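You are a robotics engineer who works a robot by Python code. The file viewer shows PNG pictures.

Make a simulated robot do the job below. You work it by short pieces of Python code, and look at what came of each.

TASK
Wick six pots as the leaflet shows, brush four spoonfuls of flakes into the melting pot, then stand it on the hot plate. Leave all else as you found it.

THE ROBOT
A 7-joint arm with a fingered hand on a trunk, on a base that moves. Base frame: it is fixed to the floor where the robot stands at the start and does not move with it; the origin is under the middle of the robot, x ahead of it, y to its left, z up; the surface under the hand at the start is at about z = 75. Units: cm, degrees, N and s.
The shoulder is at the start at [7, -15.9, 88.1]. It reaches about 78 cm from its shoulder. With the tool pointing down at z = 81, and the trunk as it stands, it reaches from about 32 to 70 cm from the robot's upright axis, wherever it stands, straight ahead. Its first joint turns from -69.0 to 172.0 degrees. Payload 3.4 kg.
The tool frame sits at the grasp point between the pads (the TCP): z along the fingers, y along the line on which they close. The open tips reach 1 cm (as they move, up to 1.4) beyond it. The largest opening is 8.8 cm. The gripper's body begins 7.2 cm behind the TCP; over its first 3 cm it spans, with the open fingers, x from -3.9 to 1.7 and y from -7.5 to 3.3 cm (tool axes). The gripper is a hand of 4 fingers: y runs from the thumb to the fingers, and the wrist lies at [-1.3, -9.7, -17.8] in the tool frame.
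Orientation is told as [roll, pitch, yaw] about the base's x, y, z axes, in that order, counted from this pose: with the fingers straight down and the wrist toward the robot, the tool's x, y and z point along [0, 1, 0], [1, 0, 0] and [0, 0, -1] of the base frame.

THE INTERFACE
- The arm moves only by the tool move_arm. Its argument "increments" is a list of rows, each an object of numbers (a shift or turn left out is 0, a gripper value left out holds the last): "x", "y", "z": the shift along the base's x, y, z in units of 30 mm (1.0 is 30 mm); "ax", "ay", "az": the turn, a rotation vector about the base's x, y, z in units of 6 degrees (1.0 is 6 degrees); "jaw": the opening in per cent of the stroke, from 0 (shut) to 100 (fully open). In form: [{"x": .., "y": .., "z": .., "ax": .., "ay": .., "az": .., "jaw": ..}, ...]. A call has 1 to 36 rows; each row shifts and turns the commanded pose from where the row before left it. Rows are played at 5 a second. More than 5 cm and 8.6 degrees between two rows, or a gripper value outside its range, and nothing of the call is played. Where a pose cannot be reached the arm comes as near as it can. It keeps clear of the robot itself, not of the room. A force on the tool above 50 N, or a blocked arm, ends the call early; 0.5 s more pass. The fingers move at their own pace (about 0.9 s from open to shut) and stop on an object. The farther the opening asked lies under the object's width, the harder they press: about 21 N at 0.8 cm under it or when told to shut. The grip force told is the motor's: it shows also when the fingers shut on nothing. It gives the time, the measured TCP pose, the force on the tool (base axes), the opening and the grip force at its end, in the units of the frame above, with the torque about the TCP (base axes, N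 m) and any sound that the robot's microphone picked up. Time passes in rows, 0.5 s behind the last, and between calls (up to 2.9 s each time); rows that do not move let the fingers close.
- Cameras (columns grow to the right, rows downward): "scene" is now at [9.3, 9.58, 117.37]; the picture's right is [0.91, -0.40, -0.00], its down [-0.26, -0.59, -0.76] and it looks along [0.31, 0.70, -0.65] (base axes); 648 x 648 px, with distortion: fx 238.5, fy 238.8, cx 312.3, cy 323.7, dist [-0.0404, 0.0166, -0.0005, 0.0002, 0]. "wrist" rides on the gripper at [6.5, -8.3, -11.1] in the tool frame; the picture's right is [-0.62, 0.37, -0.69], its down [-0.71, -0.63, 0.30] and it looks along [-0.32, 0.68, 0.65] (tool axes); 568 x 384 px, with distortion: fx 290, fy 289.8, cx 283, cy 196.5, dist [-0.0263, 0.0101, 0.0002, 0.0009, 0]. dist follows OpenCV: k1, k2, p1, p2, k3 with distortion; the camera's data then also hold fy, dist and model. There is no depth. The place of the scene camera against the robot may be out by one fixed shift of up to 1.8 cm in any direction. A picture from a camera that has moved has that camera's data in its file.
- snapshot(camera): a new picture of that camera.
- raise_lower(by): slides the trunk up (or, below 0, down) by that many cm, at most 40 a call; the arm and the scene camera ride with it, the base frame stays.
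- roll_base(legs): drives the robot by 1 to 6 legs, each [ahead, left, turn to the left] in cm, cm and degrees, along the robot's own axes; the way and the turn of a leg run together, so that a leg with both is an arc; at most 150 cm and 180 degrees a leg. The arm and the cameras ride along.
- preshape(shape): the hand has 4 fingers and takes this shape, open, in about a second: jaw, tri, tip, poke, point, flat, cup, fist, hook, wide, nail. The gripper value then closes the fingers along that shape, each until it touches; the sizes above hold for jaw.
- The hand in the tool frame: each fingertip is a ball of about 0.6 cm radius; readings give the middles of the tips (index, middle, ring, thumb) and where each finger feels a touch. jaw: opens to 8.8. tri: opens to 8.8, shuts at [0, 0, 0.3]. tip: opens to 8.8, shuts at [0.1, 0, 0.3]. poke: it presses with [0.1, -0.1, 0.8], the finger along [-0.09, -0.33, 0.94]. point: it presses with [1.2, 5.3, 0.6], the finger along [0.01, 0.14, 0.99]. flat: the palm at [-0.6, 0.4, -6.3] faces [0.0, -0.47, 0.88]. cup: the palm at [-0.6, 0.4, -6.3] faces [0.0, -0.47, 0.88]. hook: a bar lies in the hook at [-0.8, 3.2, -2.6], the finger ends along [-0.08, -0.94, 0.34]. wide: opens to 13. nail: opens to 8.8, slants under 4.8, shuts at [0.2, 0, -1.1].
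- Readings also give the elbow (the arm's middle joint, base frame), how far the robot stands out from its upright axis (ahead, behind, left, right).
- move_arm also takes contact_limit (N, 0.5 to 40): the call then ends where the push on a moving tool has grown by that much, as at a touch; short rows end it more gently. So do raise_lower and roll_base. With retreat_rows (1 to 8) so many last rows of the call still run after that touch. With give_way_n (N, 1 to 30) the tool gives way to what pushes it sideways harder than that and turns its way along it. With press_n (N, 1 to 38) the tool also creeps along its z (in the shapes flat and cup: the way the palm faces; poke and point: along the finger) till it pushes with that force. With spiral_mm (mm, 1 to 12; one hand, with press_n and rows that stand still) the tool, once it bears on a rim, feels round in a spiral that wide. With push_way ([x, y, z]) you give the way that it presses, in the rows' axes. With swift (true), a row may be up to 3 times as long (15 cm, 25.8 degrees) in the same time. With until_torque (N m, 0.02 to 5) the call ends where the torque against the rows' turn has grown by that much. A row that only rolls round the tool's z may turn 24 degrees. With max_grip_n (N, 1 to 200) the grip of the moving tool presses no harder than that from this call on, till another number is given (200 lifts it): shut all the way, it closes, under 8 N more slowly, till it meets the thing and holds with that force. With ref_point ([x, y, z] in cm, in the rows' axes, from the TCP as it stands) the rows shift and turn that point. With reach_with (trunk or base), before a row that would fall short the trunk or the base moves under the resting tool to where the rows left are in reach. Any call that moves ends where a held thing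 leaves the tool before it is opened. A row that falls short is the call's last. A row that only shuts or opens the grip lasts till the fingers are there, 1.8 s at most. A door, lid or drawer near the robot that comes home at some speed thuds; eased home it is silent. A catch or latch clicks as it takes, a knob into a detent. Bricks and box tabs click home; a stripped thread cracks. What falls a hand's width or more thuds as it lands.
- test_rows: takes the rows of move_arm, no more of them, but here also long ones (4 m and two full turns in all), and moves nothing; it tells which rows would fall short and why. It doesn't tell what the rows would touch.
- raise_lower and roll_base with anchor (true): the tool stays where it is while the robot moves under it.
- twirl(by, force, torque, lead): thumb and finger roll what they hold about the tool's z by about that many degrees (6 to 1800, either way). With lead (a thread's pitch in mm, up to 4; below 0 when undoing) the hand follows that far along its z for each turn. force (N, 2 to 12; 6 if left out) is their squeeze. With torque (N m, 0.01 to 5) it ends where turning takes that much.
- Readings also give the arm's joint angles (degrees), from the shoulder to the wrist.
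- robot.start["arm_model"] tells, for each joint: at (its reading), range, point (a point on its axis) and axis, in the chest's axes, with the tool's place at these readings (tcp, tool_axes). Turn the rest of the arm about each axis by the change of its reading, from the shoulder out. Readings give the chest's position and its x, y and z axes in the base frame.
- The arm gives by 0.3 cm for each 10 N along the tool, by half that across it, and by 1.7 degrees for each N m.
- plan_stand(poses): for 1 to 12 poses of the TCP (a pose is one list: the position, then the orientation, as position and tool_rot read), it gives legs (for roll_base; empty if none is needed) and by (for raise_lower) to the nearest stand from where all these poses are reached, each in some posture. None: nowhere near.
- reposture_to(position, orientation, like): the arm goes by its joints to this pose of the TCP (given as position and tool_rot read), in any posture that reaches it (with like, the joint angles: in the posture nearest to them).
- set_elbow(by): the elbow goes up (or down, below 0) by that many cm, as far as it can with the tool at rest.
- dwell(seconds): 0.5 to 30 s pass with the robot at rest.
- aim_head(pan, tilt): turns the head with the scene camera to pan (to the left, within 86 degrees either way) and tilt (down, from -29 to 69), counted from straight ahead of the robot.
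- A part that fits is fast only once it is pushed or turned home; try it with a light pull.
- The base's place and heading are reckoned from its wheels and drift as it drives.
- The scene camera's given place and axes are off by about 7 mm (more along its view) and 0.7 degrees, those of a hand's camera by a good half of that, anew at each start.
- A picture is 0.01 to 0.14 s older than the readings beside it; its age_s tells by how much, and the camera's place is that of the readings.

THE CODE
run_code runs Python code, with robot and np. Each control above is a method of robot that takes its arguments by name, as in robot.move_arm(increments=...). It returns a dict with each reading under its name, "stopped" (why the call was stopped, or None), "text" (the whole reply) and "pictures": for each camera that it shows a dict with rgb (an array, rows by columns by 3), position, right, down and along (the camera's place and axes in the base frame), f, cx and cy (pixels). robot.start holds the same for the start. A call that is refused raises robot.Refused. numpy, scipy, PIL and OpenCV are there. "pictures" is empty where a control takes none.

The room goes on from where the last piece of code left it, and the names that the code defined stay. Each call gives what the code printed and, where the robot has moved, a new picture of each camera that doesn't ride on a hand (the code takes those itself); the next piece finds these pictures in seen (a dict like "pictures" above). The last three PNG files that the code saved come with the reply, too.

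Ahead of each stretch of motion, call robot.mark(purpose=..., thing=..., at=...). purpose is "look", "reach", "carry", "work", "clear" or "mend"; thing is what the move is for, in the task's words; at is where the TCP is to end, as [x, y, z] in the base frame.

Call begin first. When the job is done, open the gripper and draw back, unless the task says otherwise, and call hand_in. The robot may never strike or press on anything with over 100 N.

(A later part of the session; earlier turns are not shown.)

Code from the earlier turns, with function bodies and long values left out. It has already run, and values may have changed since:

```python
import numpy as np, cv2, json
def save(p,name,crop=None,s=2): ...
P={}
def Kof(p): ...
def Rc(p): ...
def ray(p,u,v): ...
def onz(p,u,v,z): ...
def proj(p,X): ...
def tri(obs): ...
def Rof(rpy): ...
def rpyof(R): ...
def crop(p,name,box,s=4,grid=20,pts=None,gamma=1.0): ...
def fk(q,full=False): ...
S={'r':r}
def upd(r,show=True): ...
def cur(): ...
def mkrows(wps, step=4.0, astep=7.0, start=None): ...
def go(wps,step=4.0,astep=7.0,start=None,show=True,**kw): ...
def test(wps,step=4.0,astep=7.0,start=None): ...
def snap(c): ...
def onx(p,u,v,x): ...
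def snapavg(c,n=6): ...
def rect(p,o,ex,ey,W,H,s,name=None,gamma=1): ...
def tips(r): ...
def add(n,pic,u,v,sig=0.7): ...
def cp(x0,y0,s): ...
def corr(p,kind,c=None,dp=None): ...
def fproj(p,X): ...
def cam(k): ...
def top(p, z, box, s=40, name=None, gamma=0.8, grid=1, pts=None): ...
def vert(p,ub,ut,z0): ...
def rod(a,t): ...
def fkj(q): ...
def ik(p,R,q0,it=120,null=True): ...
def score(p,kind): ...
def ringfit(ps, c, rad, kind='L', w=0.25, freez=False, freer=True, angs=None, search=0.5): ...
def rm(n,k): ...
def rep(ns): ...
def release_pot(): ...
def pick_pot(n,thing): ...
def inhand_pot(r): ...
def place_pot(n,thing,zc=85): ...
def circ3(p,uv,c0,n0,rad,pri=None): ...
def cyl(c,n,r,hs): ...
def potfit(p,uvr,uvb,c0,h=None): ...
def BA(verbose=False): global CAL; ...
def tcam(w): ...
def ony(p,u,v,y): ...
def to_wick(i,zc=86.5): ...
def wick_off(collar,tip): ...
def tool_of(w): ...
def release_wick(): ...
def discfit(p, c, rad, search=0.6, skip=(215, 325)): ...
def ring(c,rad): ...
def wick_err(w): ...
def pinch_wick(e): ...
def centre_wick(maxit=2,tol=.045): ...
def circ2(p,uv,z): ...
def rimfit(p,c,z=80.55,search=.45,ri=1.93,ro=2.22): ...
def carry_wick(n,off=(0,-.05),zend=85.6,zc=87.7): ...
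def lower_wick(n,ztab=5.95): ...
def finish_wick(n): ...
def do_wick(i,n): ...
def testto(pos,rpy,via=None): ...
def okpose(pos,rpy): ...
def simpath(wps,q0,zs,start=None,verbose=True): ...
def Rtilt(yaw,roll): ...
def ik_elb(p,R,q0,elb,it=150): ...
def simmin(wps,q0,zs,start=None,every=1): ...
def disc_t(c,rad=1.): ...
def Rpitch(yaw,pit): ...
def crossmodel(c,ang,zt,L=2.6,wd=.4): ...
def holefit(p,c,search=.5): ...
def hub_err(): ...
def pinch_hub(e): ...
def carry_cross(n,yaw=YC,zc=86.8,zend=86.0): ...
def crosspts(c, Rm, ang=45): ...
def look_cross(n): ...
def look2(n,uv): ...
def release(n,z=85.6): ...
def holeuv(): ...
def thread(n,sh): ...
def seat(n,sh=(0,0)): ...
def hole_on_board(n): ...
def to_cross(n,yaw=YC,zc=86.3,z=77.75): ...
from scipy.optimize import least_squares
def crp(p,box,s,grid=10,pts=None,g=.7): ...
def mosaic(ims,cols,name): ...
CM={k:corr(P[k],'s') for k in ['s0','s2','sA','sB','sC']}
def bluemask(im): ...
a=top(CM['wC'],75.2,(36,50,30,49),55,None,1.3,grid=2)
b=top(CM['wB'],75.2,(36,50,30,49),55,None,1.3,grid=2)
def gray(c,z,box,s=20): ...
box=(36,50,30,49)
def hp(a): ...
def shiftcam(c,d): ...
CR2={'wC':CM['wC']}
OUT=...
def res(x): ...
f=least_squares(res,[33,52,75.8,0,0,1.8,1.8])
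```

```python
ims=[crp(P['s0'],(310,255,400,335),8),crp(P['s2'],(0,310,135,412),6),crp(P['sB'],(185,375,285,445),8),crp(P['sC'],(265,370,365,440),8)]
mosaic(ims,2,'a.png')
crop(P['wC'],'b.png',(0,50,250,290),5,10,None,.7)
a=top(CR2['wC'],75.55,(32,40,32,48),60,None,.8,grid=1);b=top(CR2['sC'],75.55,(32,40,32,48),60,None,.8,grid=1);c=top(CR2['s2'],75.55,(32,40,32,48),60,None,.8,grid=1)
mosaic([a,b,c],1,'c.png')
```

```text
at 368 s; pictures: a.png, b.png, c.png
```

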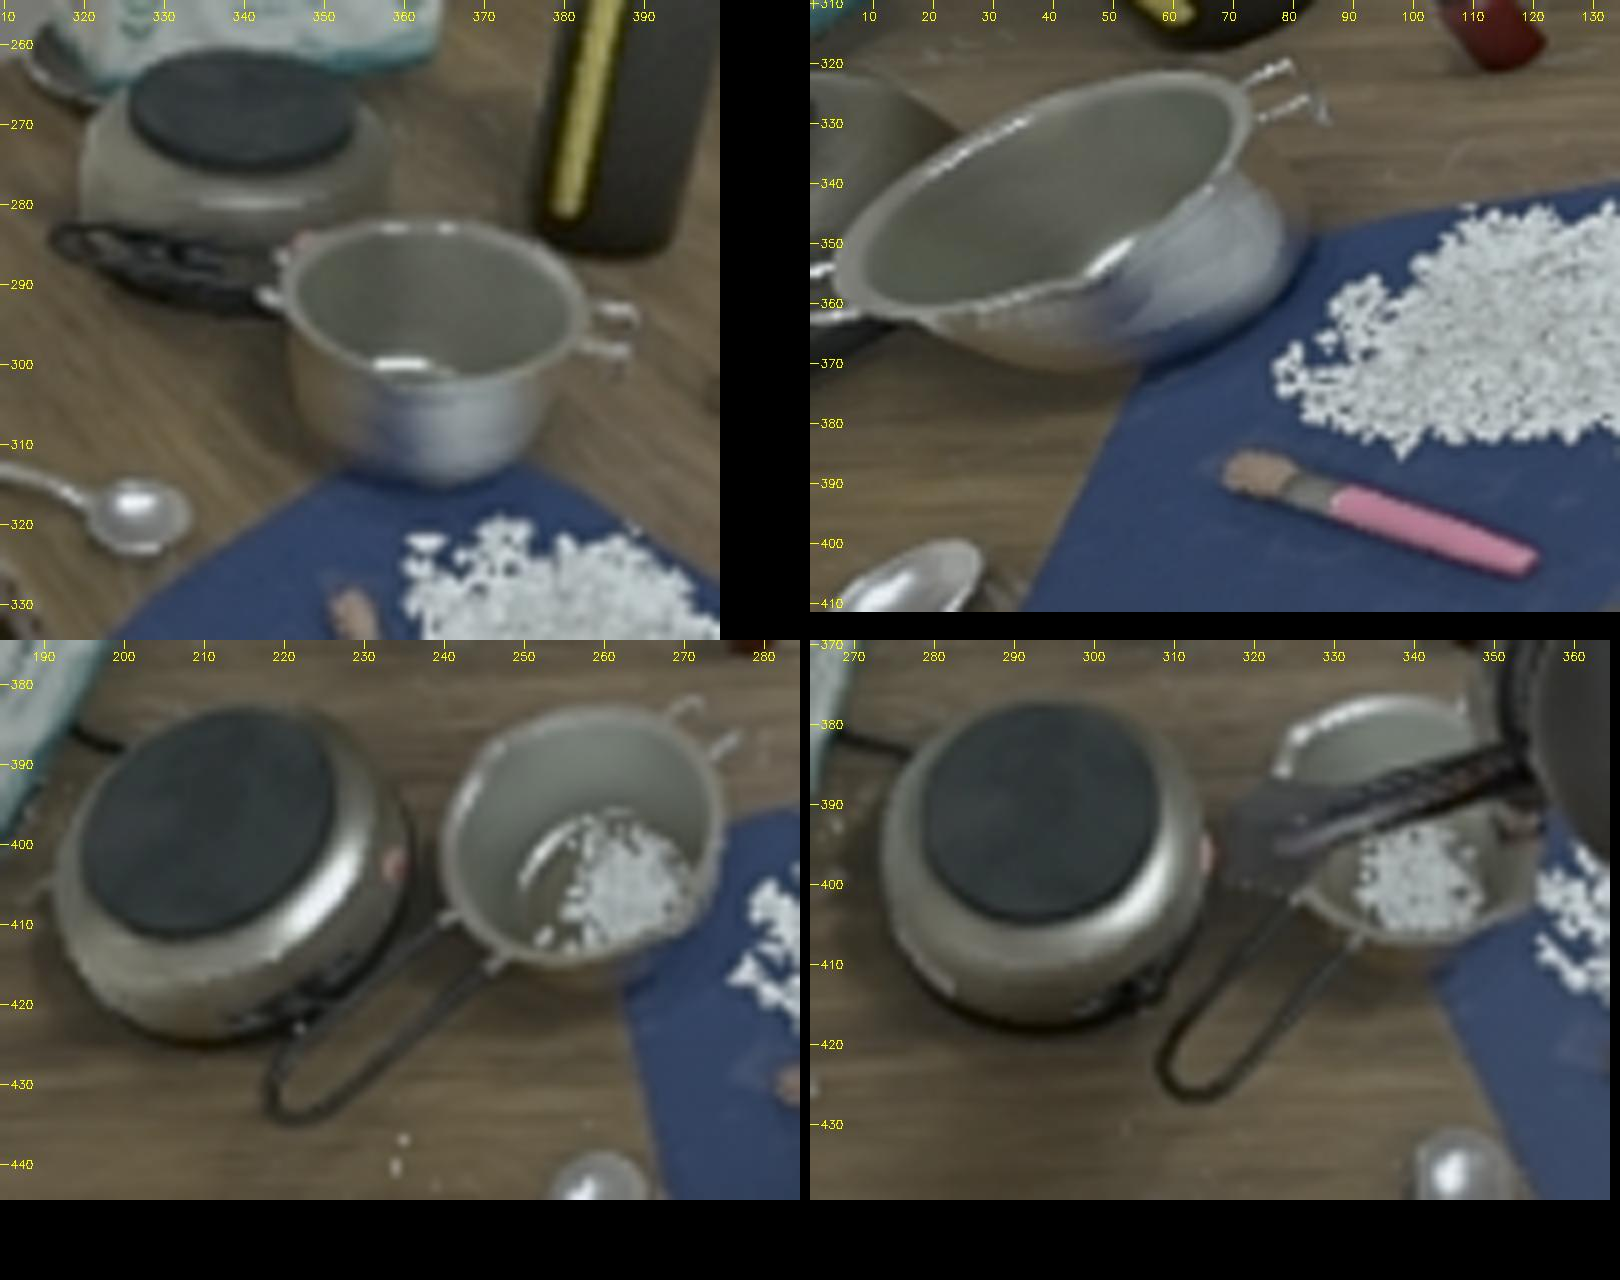

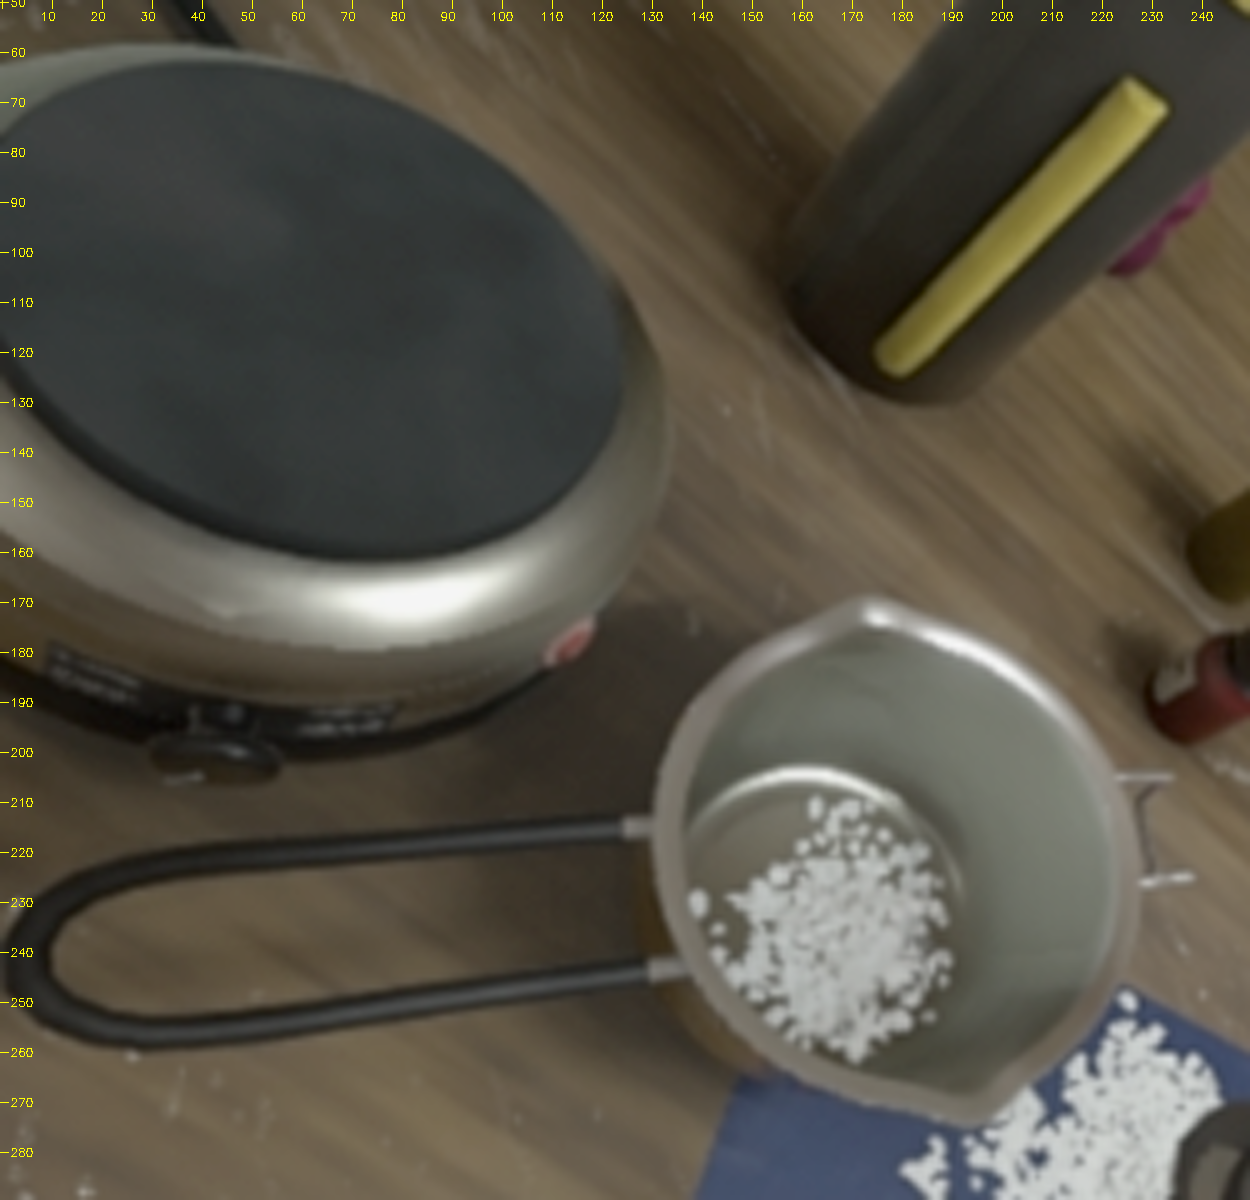

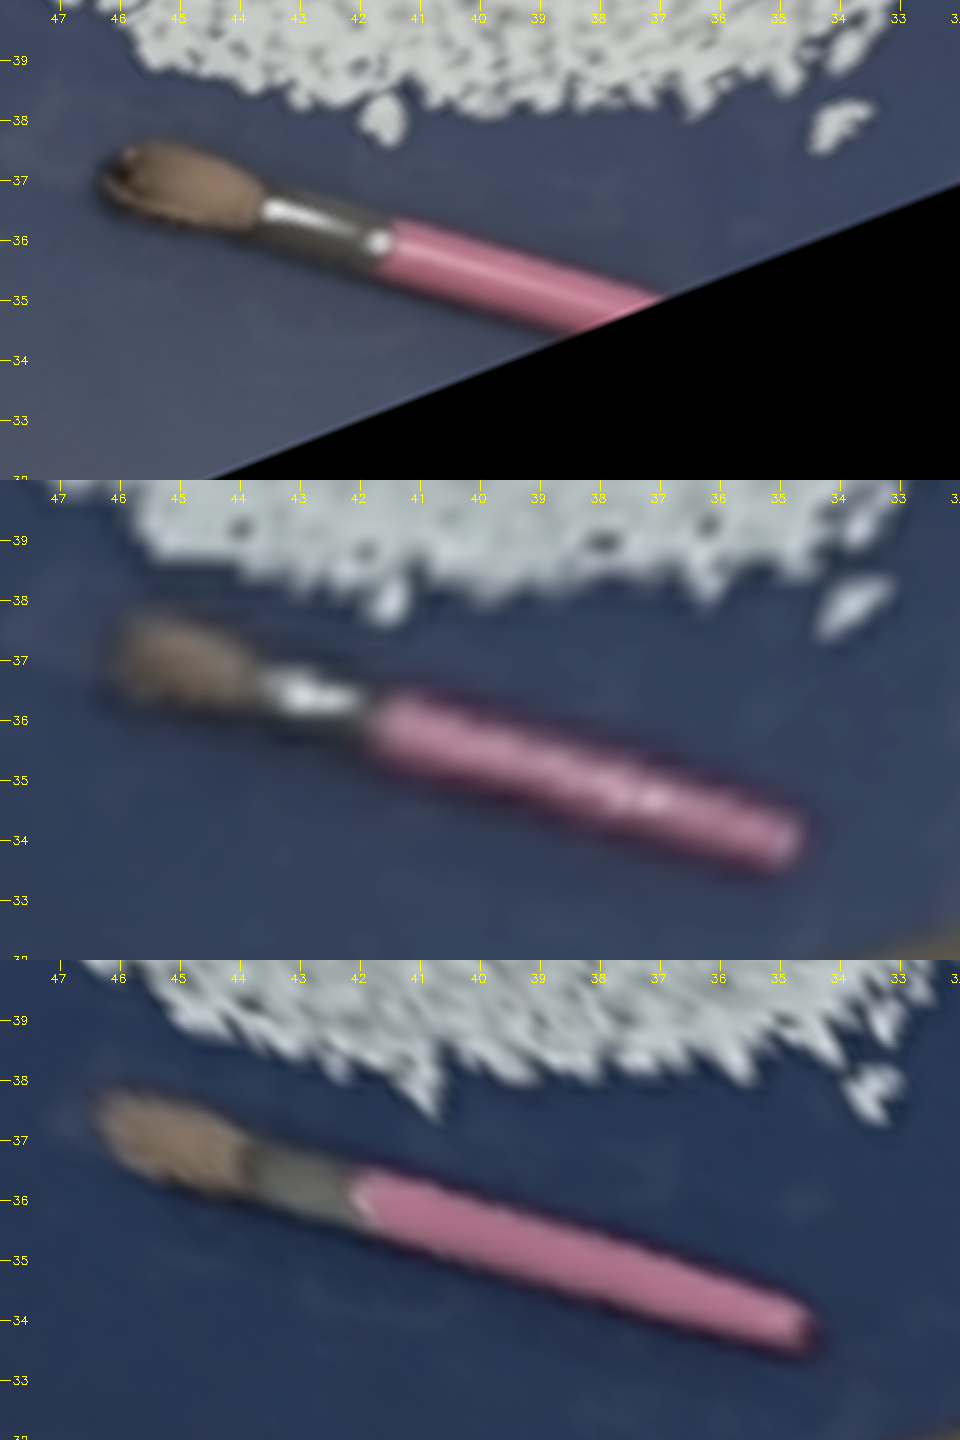

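```python
def hcirc(obs,x0):
    def res(x):
        return [np.linalg.norm(onz(CR2[k],u,v,x[2])[:2]-x[:2])-x[3] for k,L in obs.items() for u,v in L]
    f=least_squares(res,x0);return np.round(f.x,2),np.std(f.fun)
print('pot rim outer',hcirc({'wC':[(130,215),(139,188),(200,178),(220,200),(227.5,228),(219,252),(160,266),(140,250)],
 's0':[(344.8,291),(350,284.5),(375,284.5),(382.8,293),(378,299.5),(352,299.3)],
 's2':[(3.5,355),(12,342),(40,326),(62,321.3),(73.5,329),(15,362)],
 'sB':[(239.6,399),(252,384),(262,382.7),(272,388.5),(275,397),(255,415.3),(245,412)]},[44,53,81,5]))
print('plate top',hcirc({'wC':[(40,61.5),(80,70),(110,90),(124.5,118),(110,148),(75,158.5),(40,151),(10,130),(10,70)],
 's0':[(325.5,267.5),(339.5,260.8),(353.5,268.5),(340,275)],
 'sB':[(194.3,401),(215,383),(226.5,393),(207,411)],
 'sC':[(278.4,391),(294,377.3),(308.4,390),(292.5,404.3)]},[45,68,81,4.5]))
print('hL',tri([(CR2['wC'],127,215),(CR2['s0'],345,286.7),(CR2['s2'],1.5,354.7),(CR2['sB'],240.8,409),(CR2['sC'],325.3,401.7)]))
print('hR',tri([(CR2['wC'],133,243.5),(CR2['s0'],343,291.5),(CR2['s2'],2,362.5),(CR2['sB'],246.7,414.8),(CR2['sC'],333,406.7)]))
print('hend',tri([(CR2['wC'],5.5,243),(CR2['s0'],316.8,284.3),(CR2['sB'],219.5,433.7),(CR2['sC'],310.3,425.6)]))
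print('pot floor',hcirc({'wC':[(140,212),(160,203),(180,210),(191,228)],'sB':[(249.5,405),(256,397)]},[44,53,75.3,3]))
```

```text
pot rim outer (array([44.68, 53.41, 80.71,  5.27]), np.float64(0.11008565618611846))
plate top (array([45.03, 67.37, 81.4 ,  4.58]), np.float64(0.13378062569797236))
hL (array([41.31, 57.79, 80.64]), [array([-0.2,  0.1]), array([0.1, 0. ]), array([ 0.1, -0.2]), array([-0.1, -0.2]), array([0. , 0.4])])
hR (array([39.48, 55.73, 80.81]), [array([-0.1,  0.8]), array([ 0.2, -0.3]), array([ 0.9, -0.6]), array([-0. , -0.3]), array([-0.2,  0.8])])
hend (array([34.45, 62.37, 80.57]), [array([ 0.9, -0. ]), array([-0.3,  0.1]), array([-0.1, -0.5]), array([0.1, 0.3])])
pot floor (array([44.57, 53.31, 75.83,  3.4 ]), np.float64(0.008442847690476101))
at 368 s; pictures: none, as the robot has not moved
```

```python
POT=np.array([44.65,53.4]);HP=np.array([45.03,67.37,81.4])
BR0=dict(tip=np.array([37.1,46.3]),end=np.array([33.9,34.5]))
u=BR0['tip']-BR0['end'];u/=np.linalg.norm(u);yawB=-np.degrees(np.arctan2(u[0],u[1]));g=BR0['end']+4.2*u;print(g,yawB)
robot.mark(purpose="reach", thing="brush", at=[float(g[0]),float(g[1]),76.1])
upd(robot.preshape(shape='tri'),False)
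go([dict(p=[g[0]+.5,g[1]+3,87],R=[0,0,yawB],jaw=45),dict(p=[g[0],g[1]+.4,81.5],jaw=28),dict(p=[*g,78.3],step=2)])
w=snapavg('wrist',4);P['wD']=w;cw=corr(w,'w')
crop(w,'a.png',(0,0,400,384),3,20,fproj(cw,np.array([[*BR0['tip'],75.6],[*BR0['end'],75.6],[*g,75.6]])),.8)
print(S['r']['fingertips'])
```

```text
[35.   38.55] -15.172915345525281
stopped: None | t=371.4 position=[34.93, 38.39, 78.22] tool_rot=[0.2, -0.1, -15.1] wrist_force=[0.0, 0.2, -0.1] torque=[-0.01, -0.01, 0.03] gripper_width=2.45 finger_force=0.1
    joint angles: [99.3, 60.0, 27.2, 119.0, 9.0, 50.0, -58.6]
    elbow: [16.07, 23.47, 119.14]
    joints allow a turn about the tool's z of: [290.0, -220.0]
[[0.7, 1.78, 0.43], [-0.81, 1.89, 0.33], [-2.13, -0.61, -4.69], [-0.01, -1.79, 0.17]]
at 371 s; pictures: scene, a.png
```

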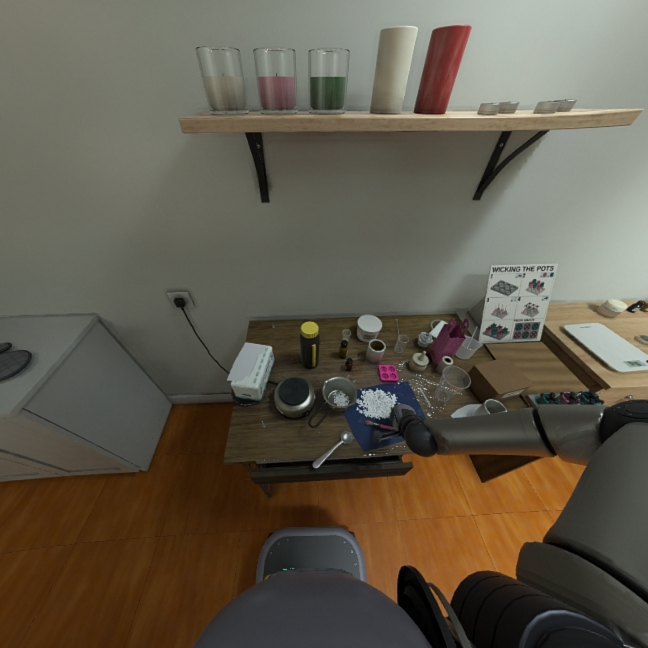

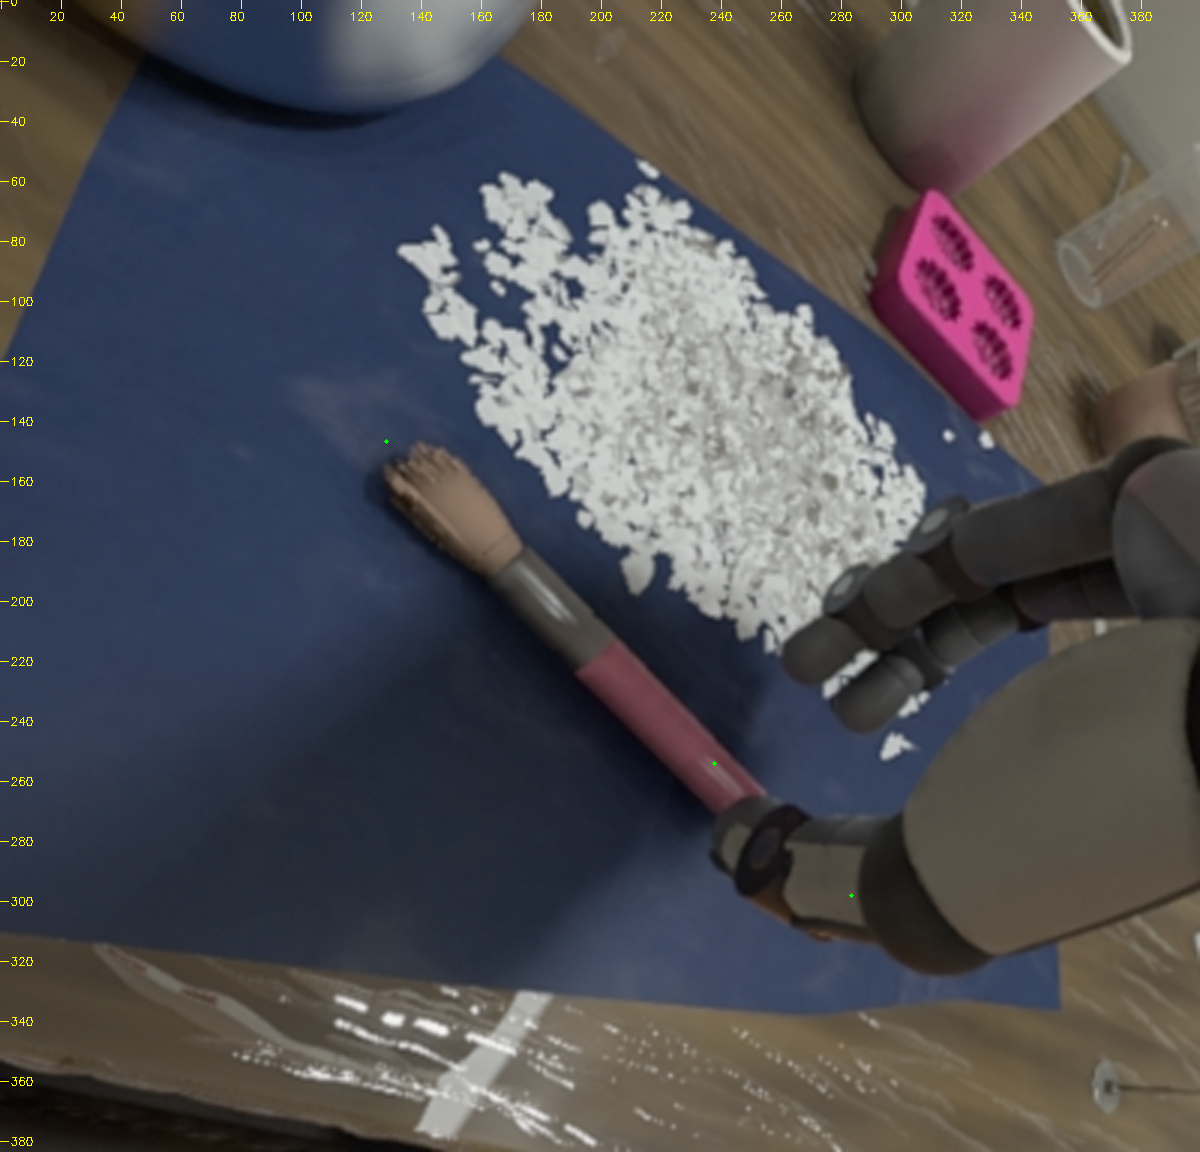

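```python
CR2['wD']=cw
a=onz(cw,198.5,219.5,75.6);b=onz(cw,246.5,267.5,75.6);print(a,b,np.degrees(np.arctan2(*(a-b)[:2])))
pt,Rt=tool_of(w);print('in tool',Rt.T@(a-pt),Rt.T@(b-pt))
p,R=cur();e=Rt[:2,1]*(Rt.T@(b-pt))[1];print(e)
go([dict(p=[*(p[:2]+e),76.9]),dict(p=[*(p[:2]+e),75.85],step=.25)],contact_limit=5)
print(S['r']['fingertips'])
```

```text
[35.63 41.53 75.6 ] [34.53 37.73 75.6 ] 16.146144377323893
in tool [ 3.17 -0.    2.63] [-0.78 -0.08  2.61]
[-0.08  0.02]
stopped: None | t=373.3 position=[34.87, 38.77, 76.08] tool_rot=[0.2, -0.2, -15.1] wrist_force=[0.5, -1.1, 1.7] torque=[-0.05, 0.01, 0.01] gripper_width=2.46 finger_force=0.2
    joint angles: [92.4, 57.8, 30.6, 114.9, 6.1, 49.7, -55.6]
    elbow: [17.16, 24.21, 117.52]
    joints allow a turn about the tool's z of: [290.0, -220.0]
[[0.63, 1.83, 0.28], [-0.81, 1.85, 0.27], [-2.11, -0.59, -4.57], [-0.03, -1.89, 0.19]]
at 373 s; pictures: scene
```

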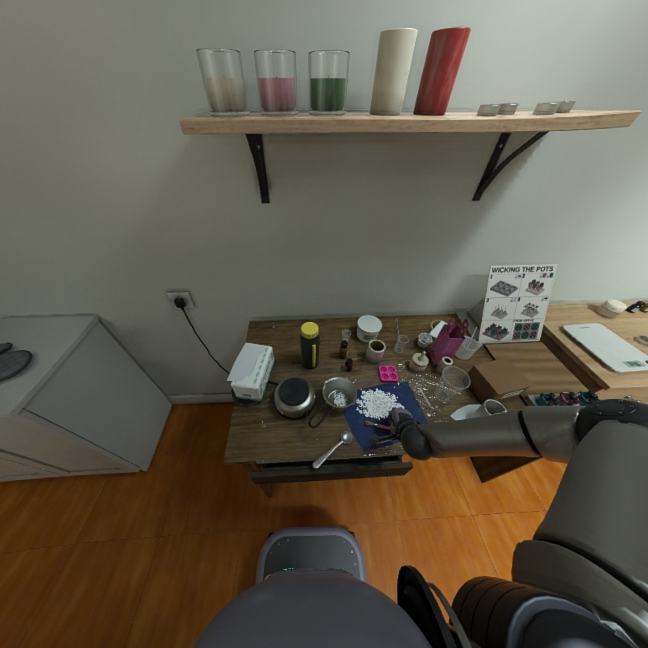

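```python
r=upd(robot.move_arm(increments=[dict(jaw=0)],max_grip_n=6));print(r['fingertips'])
w=snapavg('wrist',3);P['wE']=w
crop(w,'a.png',(60,60,360,340),4,20,None,.8)
```

```text
stopped: None | t=374.4 position=[34.92, 38.77, 76.11] tool_rot=[0.3, -0.4, -15.0] wrist_force=[1.4, -0.9, 4.6] torque=[0.02, -0.04, 0.02] gripper_width=0.83 finger_force=0.0
    mean force: [0.19, -0.52, 3.03]
    joint angles: [92.5, 57.8, 30.6, 114.9, 5.9, 49.7, -55.5]
    elbow: [16.87, 24.38, 117.69]
    joints allow a turn about the tool's z of: [290.0, -220.0]
[[0.69, 0.89, 0.4], [-0.82, 0.98, 0.31], [-2.11, -0.59, -4.57], [-0.01, -1.24, 0.32]]
at 375 s; pictures: scene, a.png
```

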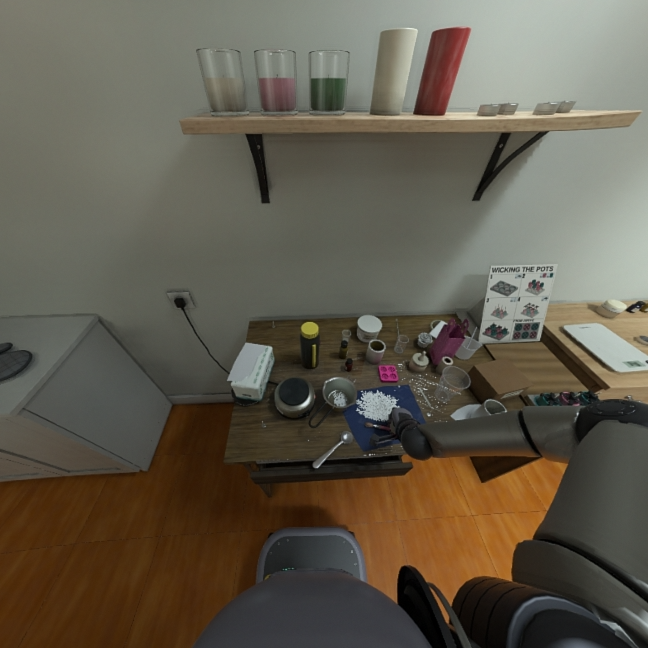

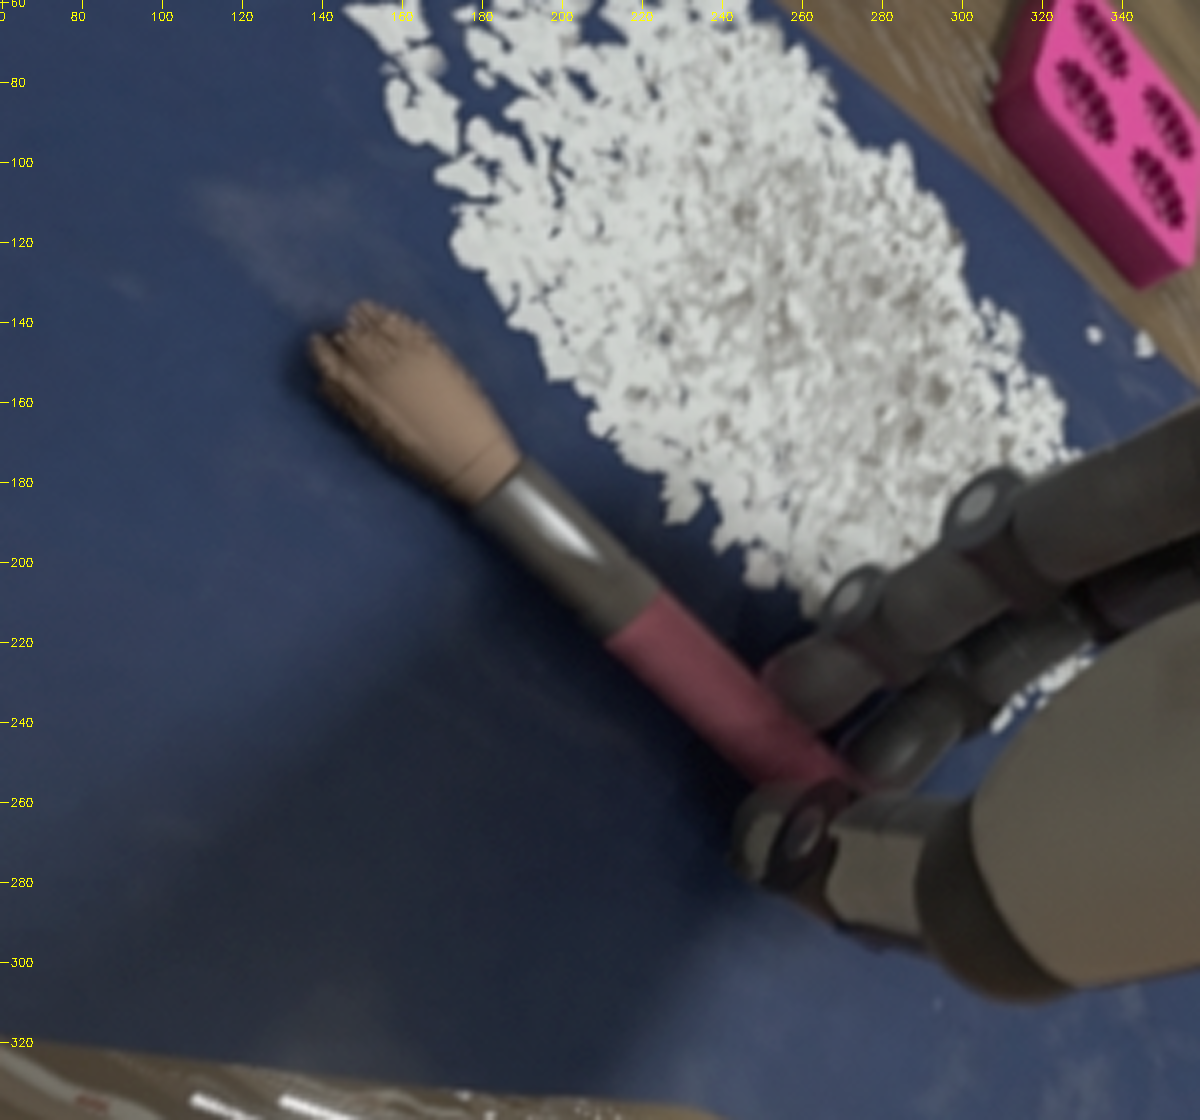

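```python
r=upd(robot.move_arm(increments=[dict(jaw=0)]));print(r['fingertips'])
```

```text
stopped: None | t=378.3 position=[34.87, 38.77, 76.12] tool_rot=[0.3, -0.3, -15.0] wrist_force=[0.1, 0.8, 3.4] torque=[0.03, -0.03, -0.03] gripper_width=0.21 finger_force=6.0
    mean force: [0.25, 0.07, 3.27]
    touch: [[0.77, 0.17, 0.57], [-0.64, 0.25, 0.33], -, [-0.02, -0.57, 0.41]]
    joint angles: [92.5, 57.8, 30.6, 114.9, 6.1, 49.7, -55.6]
    elbow: [16.87, 24.38, 117.69]
    joints allow a turn about the tool's z of: [290.0, -220.0]
[[0.71, 0.59, 0.39], [-0.58, 0.71, 0.28], [-2.16, -0.36, -5.49], [0.0, -0.95, 0.28]]
at 378 s; pictures: scene
```

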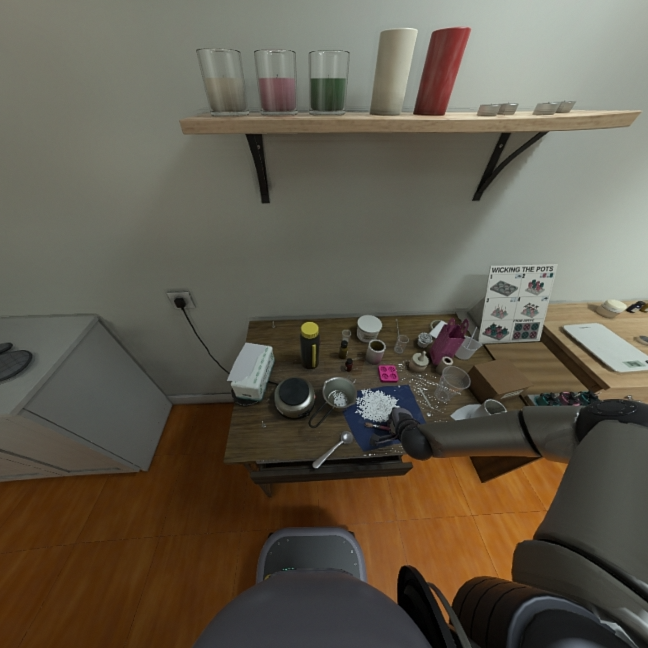

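```python
from scipy.spatial.transform import Rotation as Rot
def Rtilt(yaw,tilt):
    # tilt>0: tool +x goes down
    R0=Rof([0,0,yaw]);ax=np.cross(R0[:,0],[0,0,-1.]);return Rot.from_rotvec(ax*np.radians(tilt)).as_matrix()@R0
print(np.round(Rtilt(-43,30),2))
CT=np.array([7.1,-.15,.4])
def bpose(c,yaw,tilt): 
    R=Rtilt(yaw,tilt);return dict(p=list(np.array(c)-R@CT),R=R)
p,R=cur()
wps=[dict(p=[p[0],p[1],p[2]+.8],step=.8),dict(p=[p[0],p[1],p[2]+2.2],step=1.4),bpose([42.2,44.4,77.6],-43,30)]
test(wps+[bpose([42.2,44.4,75.7],-43,30),bpose([32.8,52.1,75.7],-43,30)])
robot.mark(purpose="carry", thing="brush", at=[float(x) for x in wps[-1]['p']])
go(wps)
w=snapavg('wrist',3);P['wF']=w
crop(w,'a.png',(0,0,400,340),3,20,fproj(tcam(w),np.array([CT,CT+[.7,0,0],[3,-.15,.4]])),.8)
```

```text
[[ 0.59  0.73 -0.34]
 [ 0.63 -0.68 -0.37]
 [-0.5  -0.   -0.87]]
14 every row is in reach
fingertips at the last pose, as now bent (base frame): [[29.5, 47.4, 78.7], [28.7, 46.5, 79.5], [29.1, 48.5, 85.2], [27.9, 48.1, 79.2]]
stopped: None | t=384.0 position=[38.11, 39.82, 81.13] tool_rot=[-30.4, 0.2, -43.3] wrist_force=[0.3, 0.0, 0.4] torque=[0.01, 0.02, 0.0] gripper_width=0.19 finger_force=5.9
    touch: [[0.79, 0.22, 0.51], [-0.72, 0.32, 0.53], -, [0.0, -0.65, 0.35]]
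    joint angles: [94.2, 29.4, 41.1, 98.1, 62.0, 84.2, -67.8]
    elbow: [26.48, 34.81, 118.86]
    joints allow a turn about the tool's z of: [110.0, -80.0]
at 384 s; pictures: scene, a.png
```

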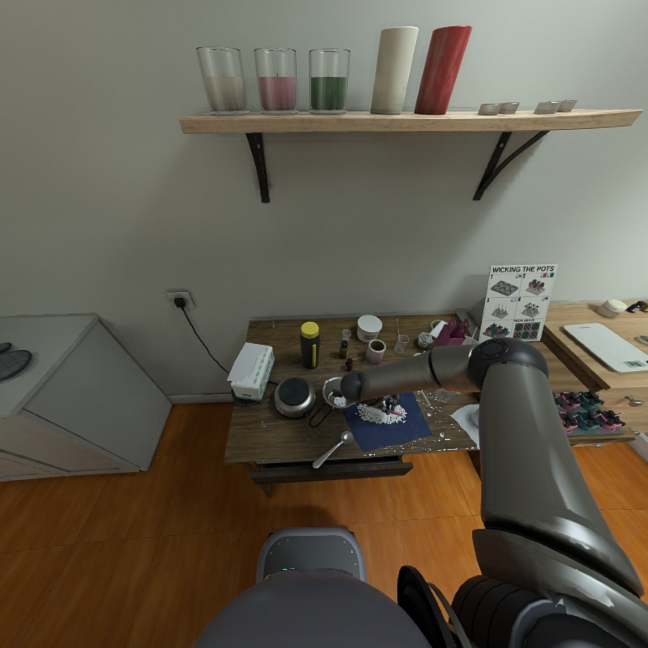

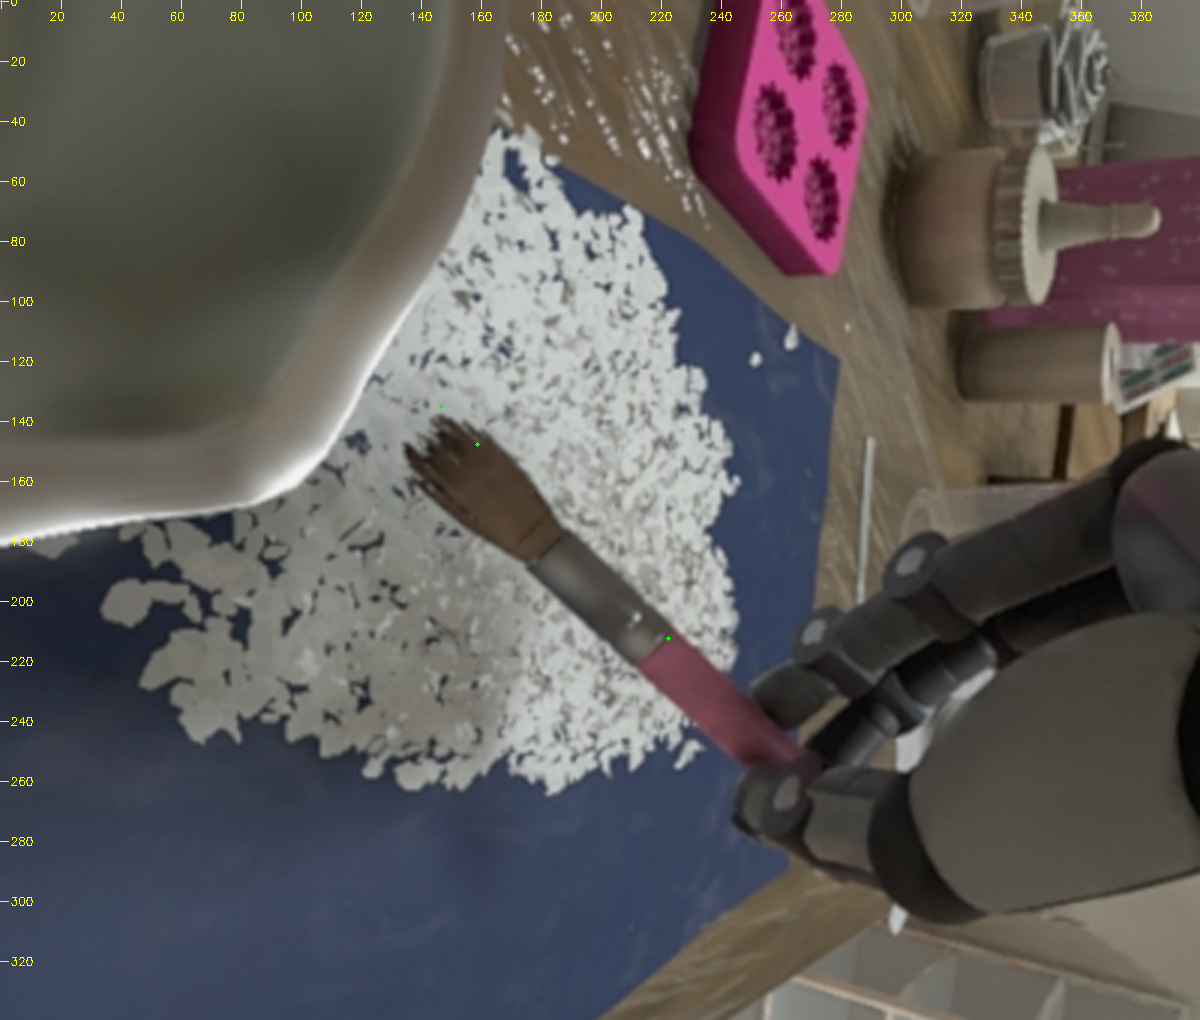

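```python
tc=tcam(w)
for z in (.4,.6,.8): print(z,onz(tc,142,145,z),onz(tc,218.5,216,z))
CT=np.array([7.05,-.35,.58])
robot.mark(purpose="work", thing="flakes", at=[float(x) for x in bpose([38.3,47.9,75.65],-43,30)['p']])
go([dict(bpose([42.2,44.4,75.65],-43,30),step=.6),dict(bpose([38.3,47.9,75.65],-43,30),step=.6)],contact_limit=6)
w=snapavg('wrist',3);P['wG']=w
crop(w,'a.png',(0,0,400,340),3,20,fproj(tcam(w),np.array([CT,CT+[.7,0,0],[3,-.3,.55]])),.8)
```

```text
0.4 [ 7.59 -0.67  0.4 ] [ 3.04 -0.45  0.4 ]
0.6 [ 7.61 -0.54  0.6 ] [ 2.98 -0.31  0.6 ]
0.8 [ 7.63 -0.41  0.8 ] [ 2.93 -0.18  0.8 ]
stopped: None | t=387.2 position=[34.75, 43.35, 79.92] tool_rot=[-30.0, -0.2, -43.1] wrist_force=[0.0, 0.5, 0.4] torque=[-0.07, 0.03, 0.02] gripper_width=0.19 finger_force=6.7
    touch: [[0.86, 0.17, 0.5], [-0.68, 0.27, 0.47], -, [-0.01, -0.6, 0.38]]
    joint angles: [91.5, 25.4, 41.6, 102.9, 62.2, 87.7, -58.8]
    elbow: [27.16, 36.81, 117.67]
    joints allow a turn about the tool's z of: [260.0, -90.0]
at 388 s; pictures: scene, a.png
```

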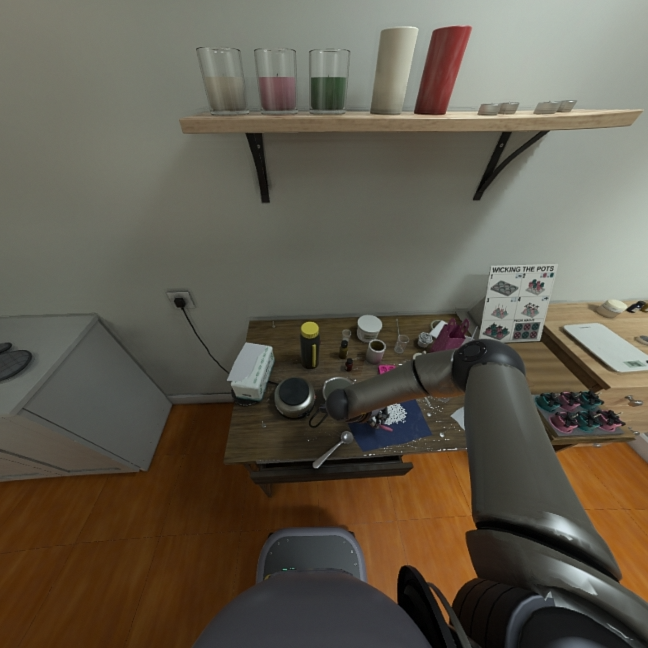

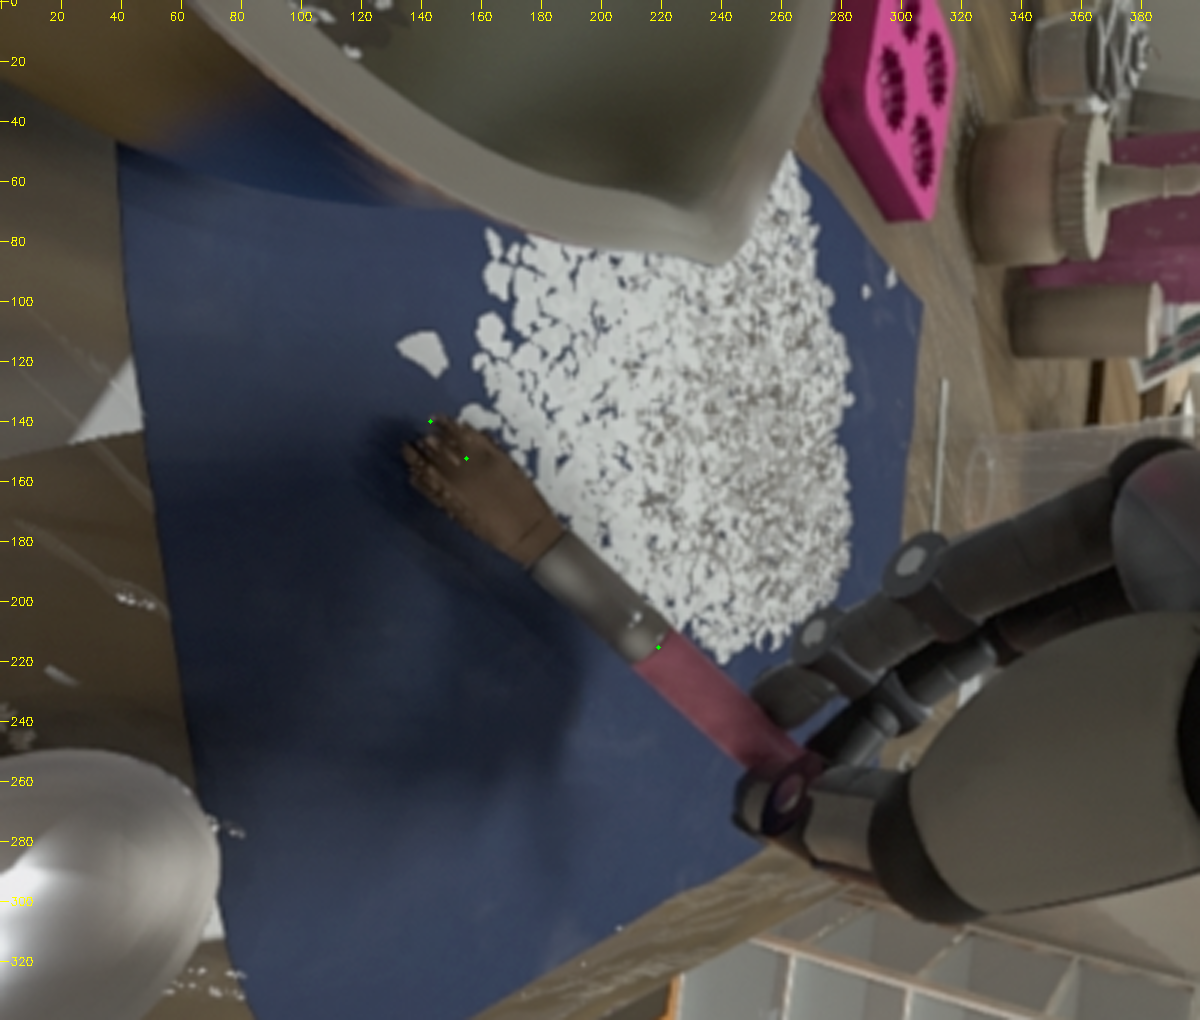

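```python
CR2['wF']=corr(P['wF'],'w');CR2['wG']=corr(P['wG'],'w');CR2['wE']=corr(P['wE'],'w')
bx=(35,47,40,53)
mosaic([top(CR2[k],75.2,bx,55,None,.9,grid=1) for k in ['wC','wD','wF','wG']],2,'a.png')
pt,Rt=tool_of(P['wG']);print(pt+Rt@CT)
```

```text
[38.46 47.83 75.76]
at 388 s; pictures: a.png
```

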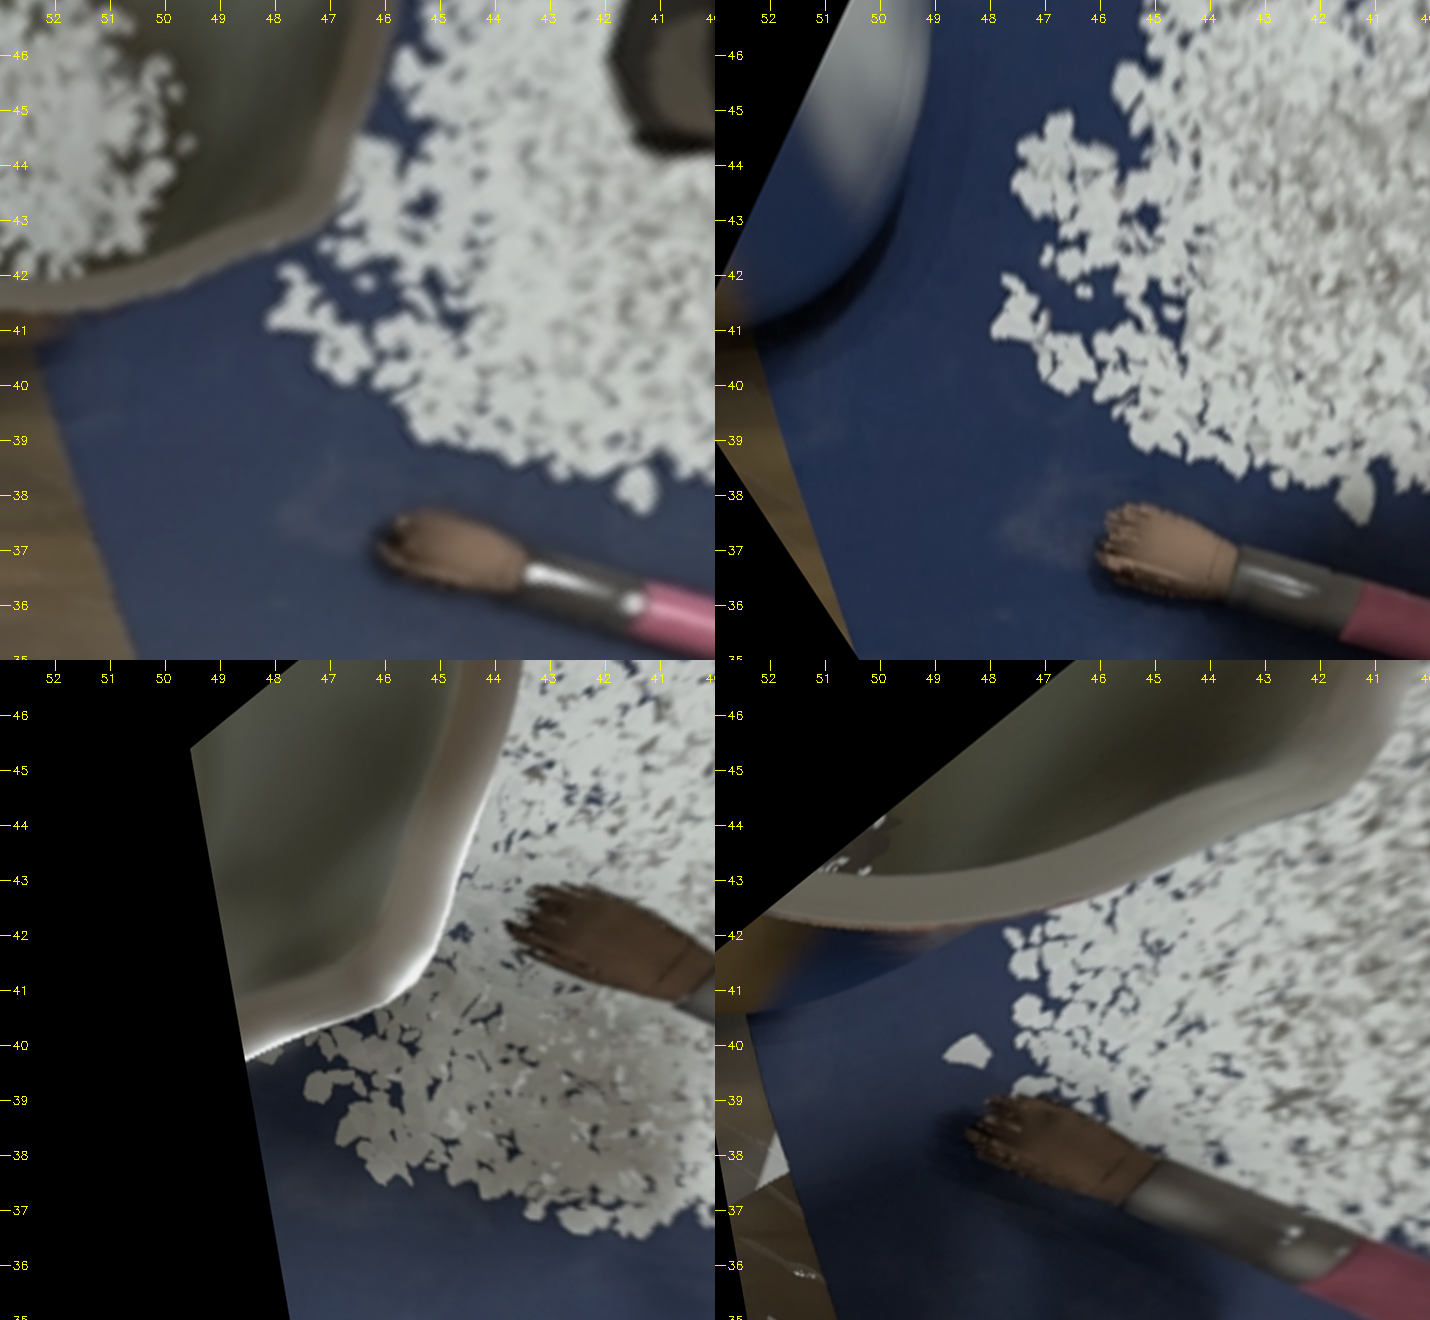

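```python
s=snapavg('scene',6);P['sG']=s;CR2['sG']=corr(s,'s')
bx=(28,53,25,55)
mosaic([top(CR2[k],75.2,bx,22,None,.9,grid=2) for k in ['sB','wD','wE','wF','wG','sG']],2,'a.png')
```

```text
at 388 s; pictures: a.png
```

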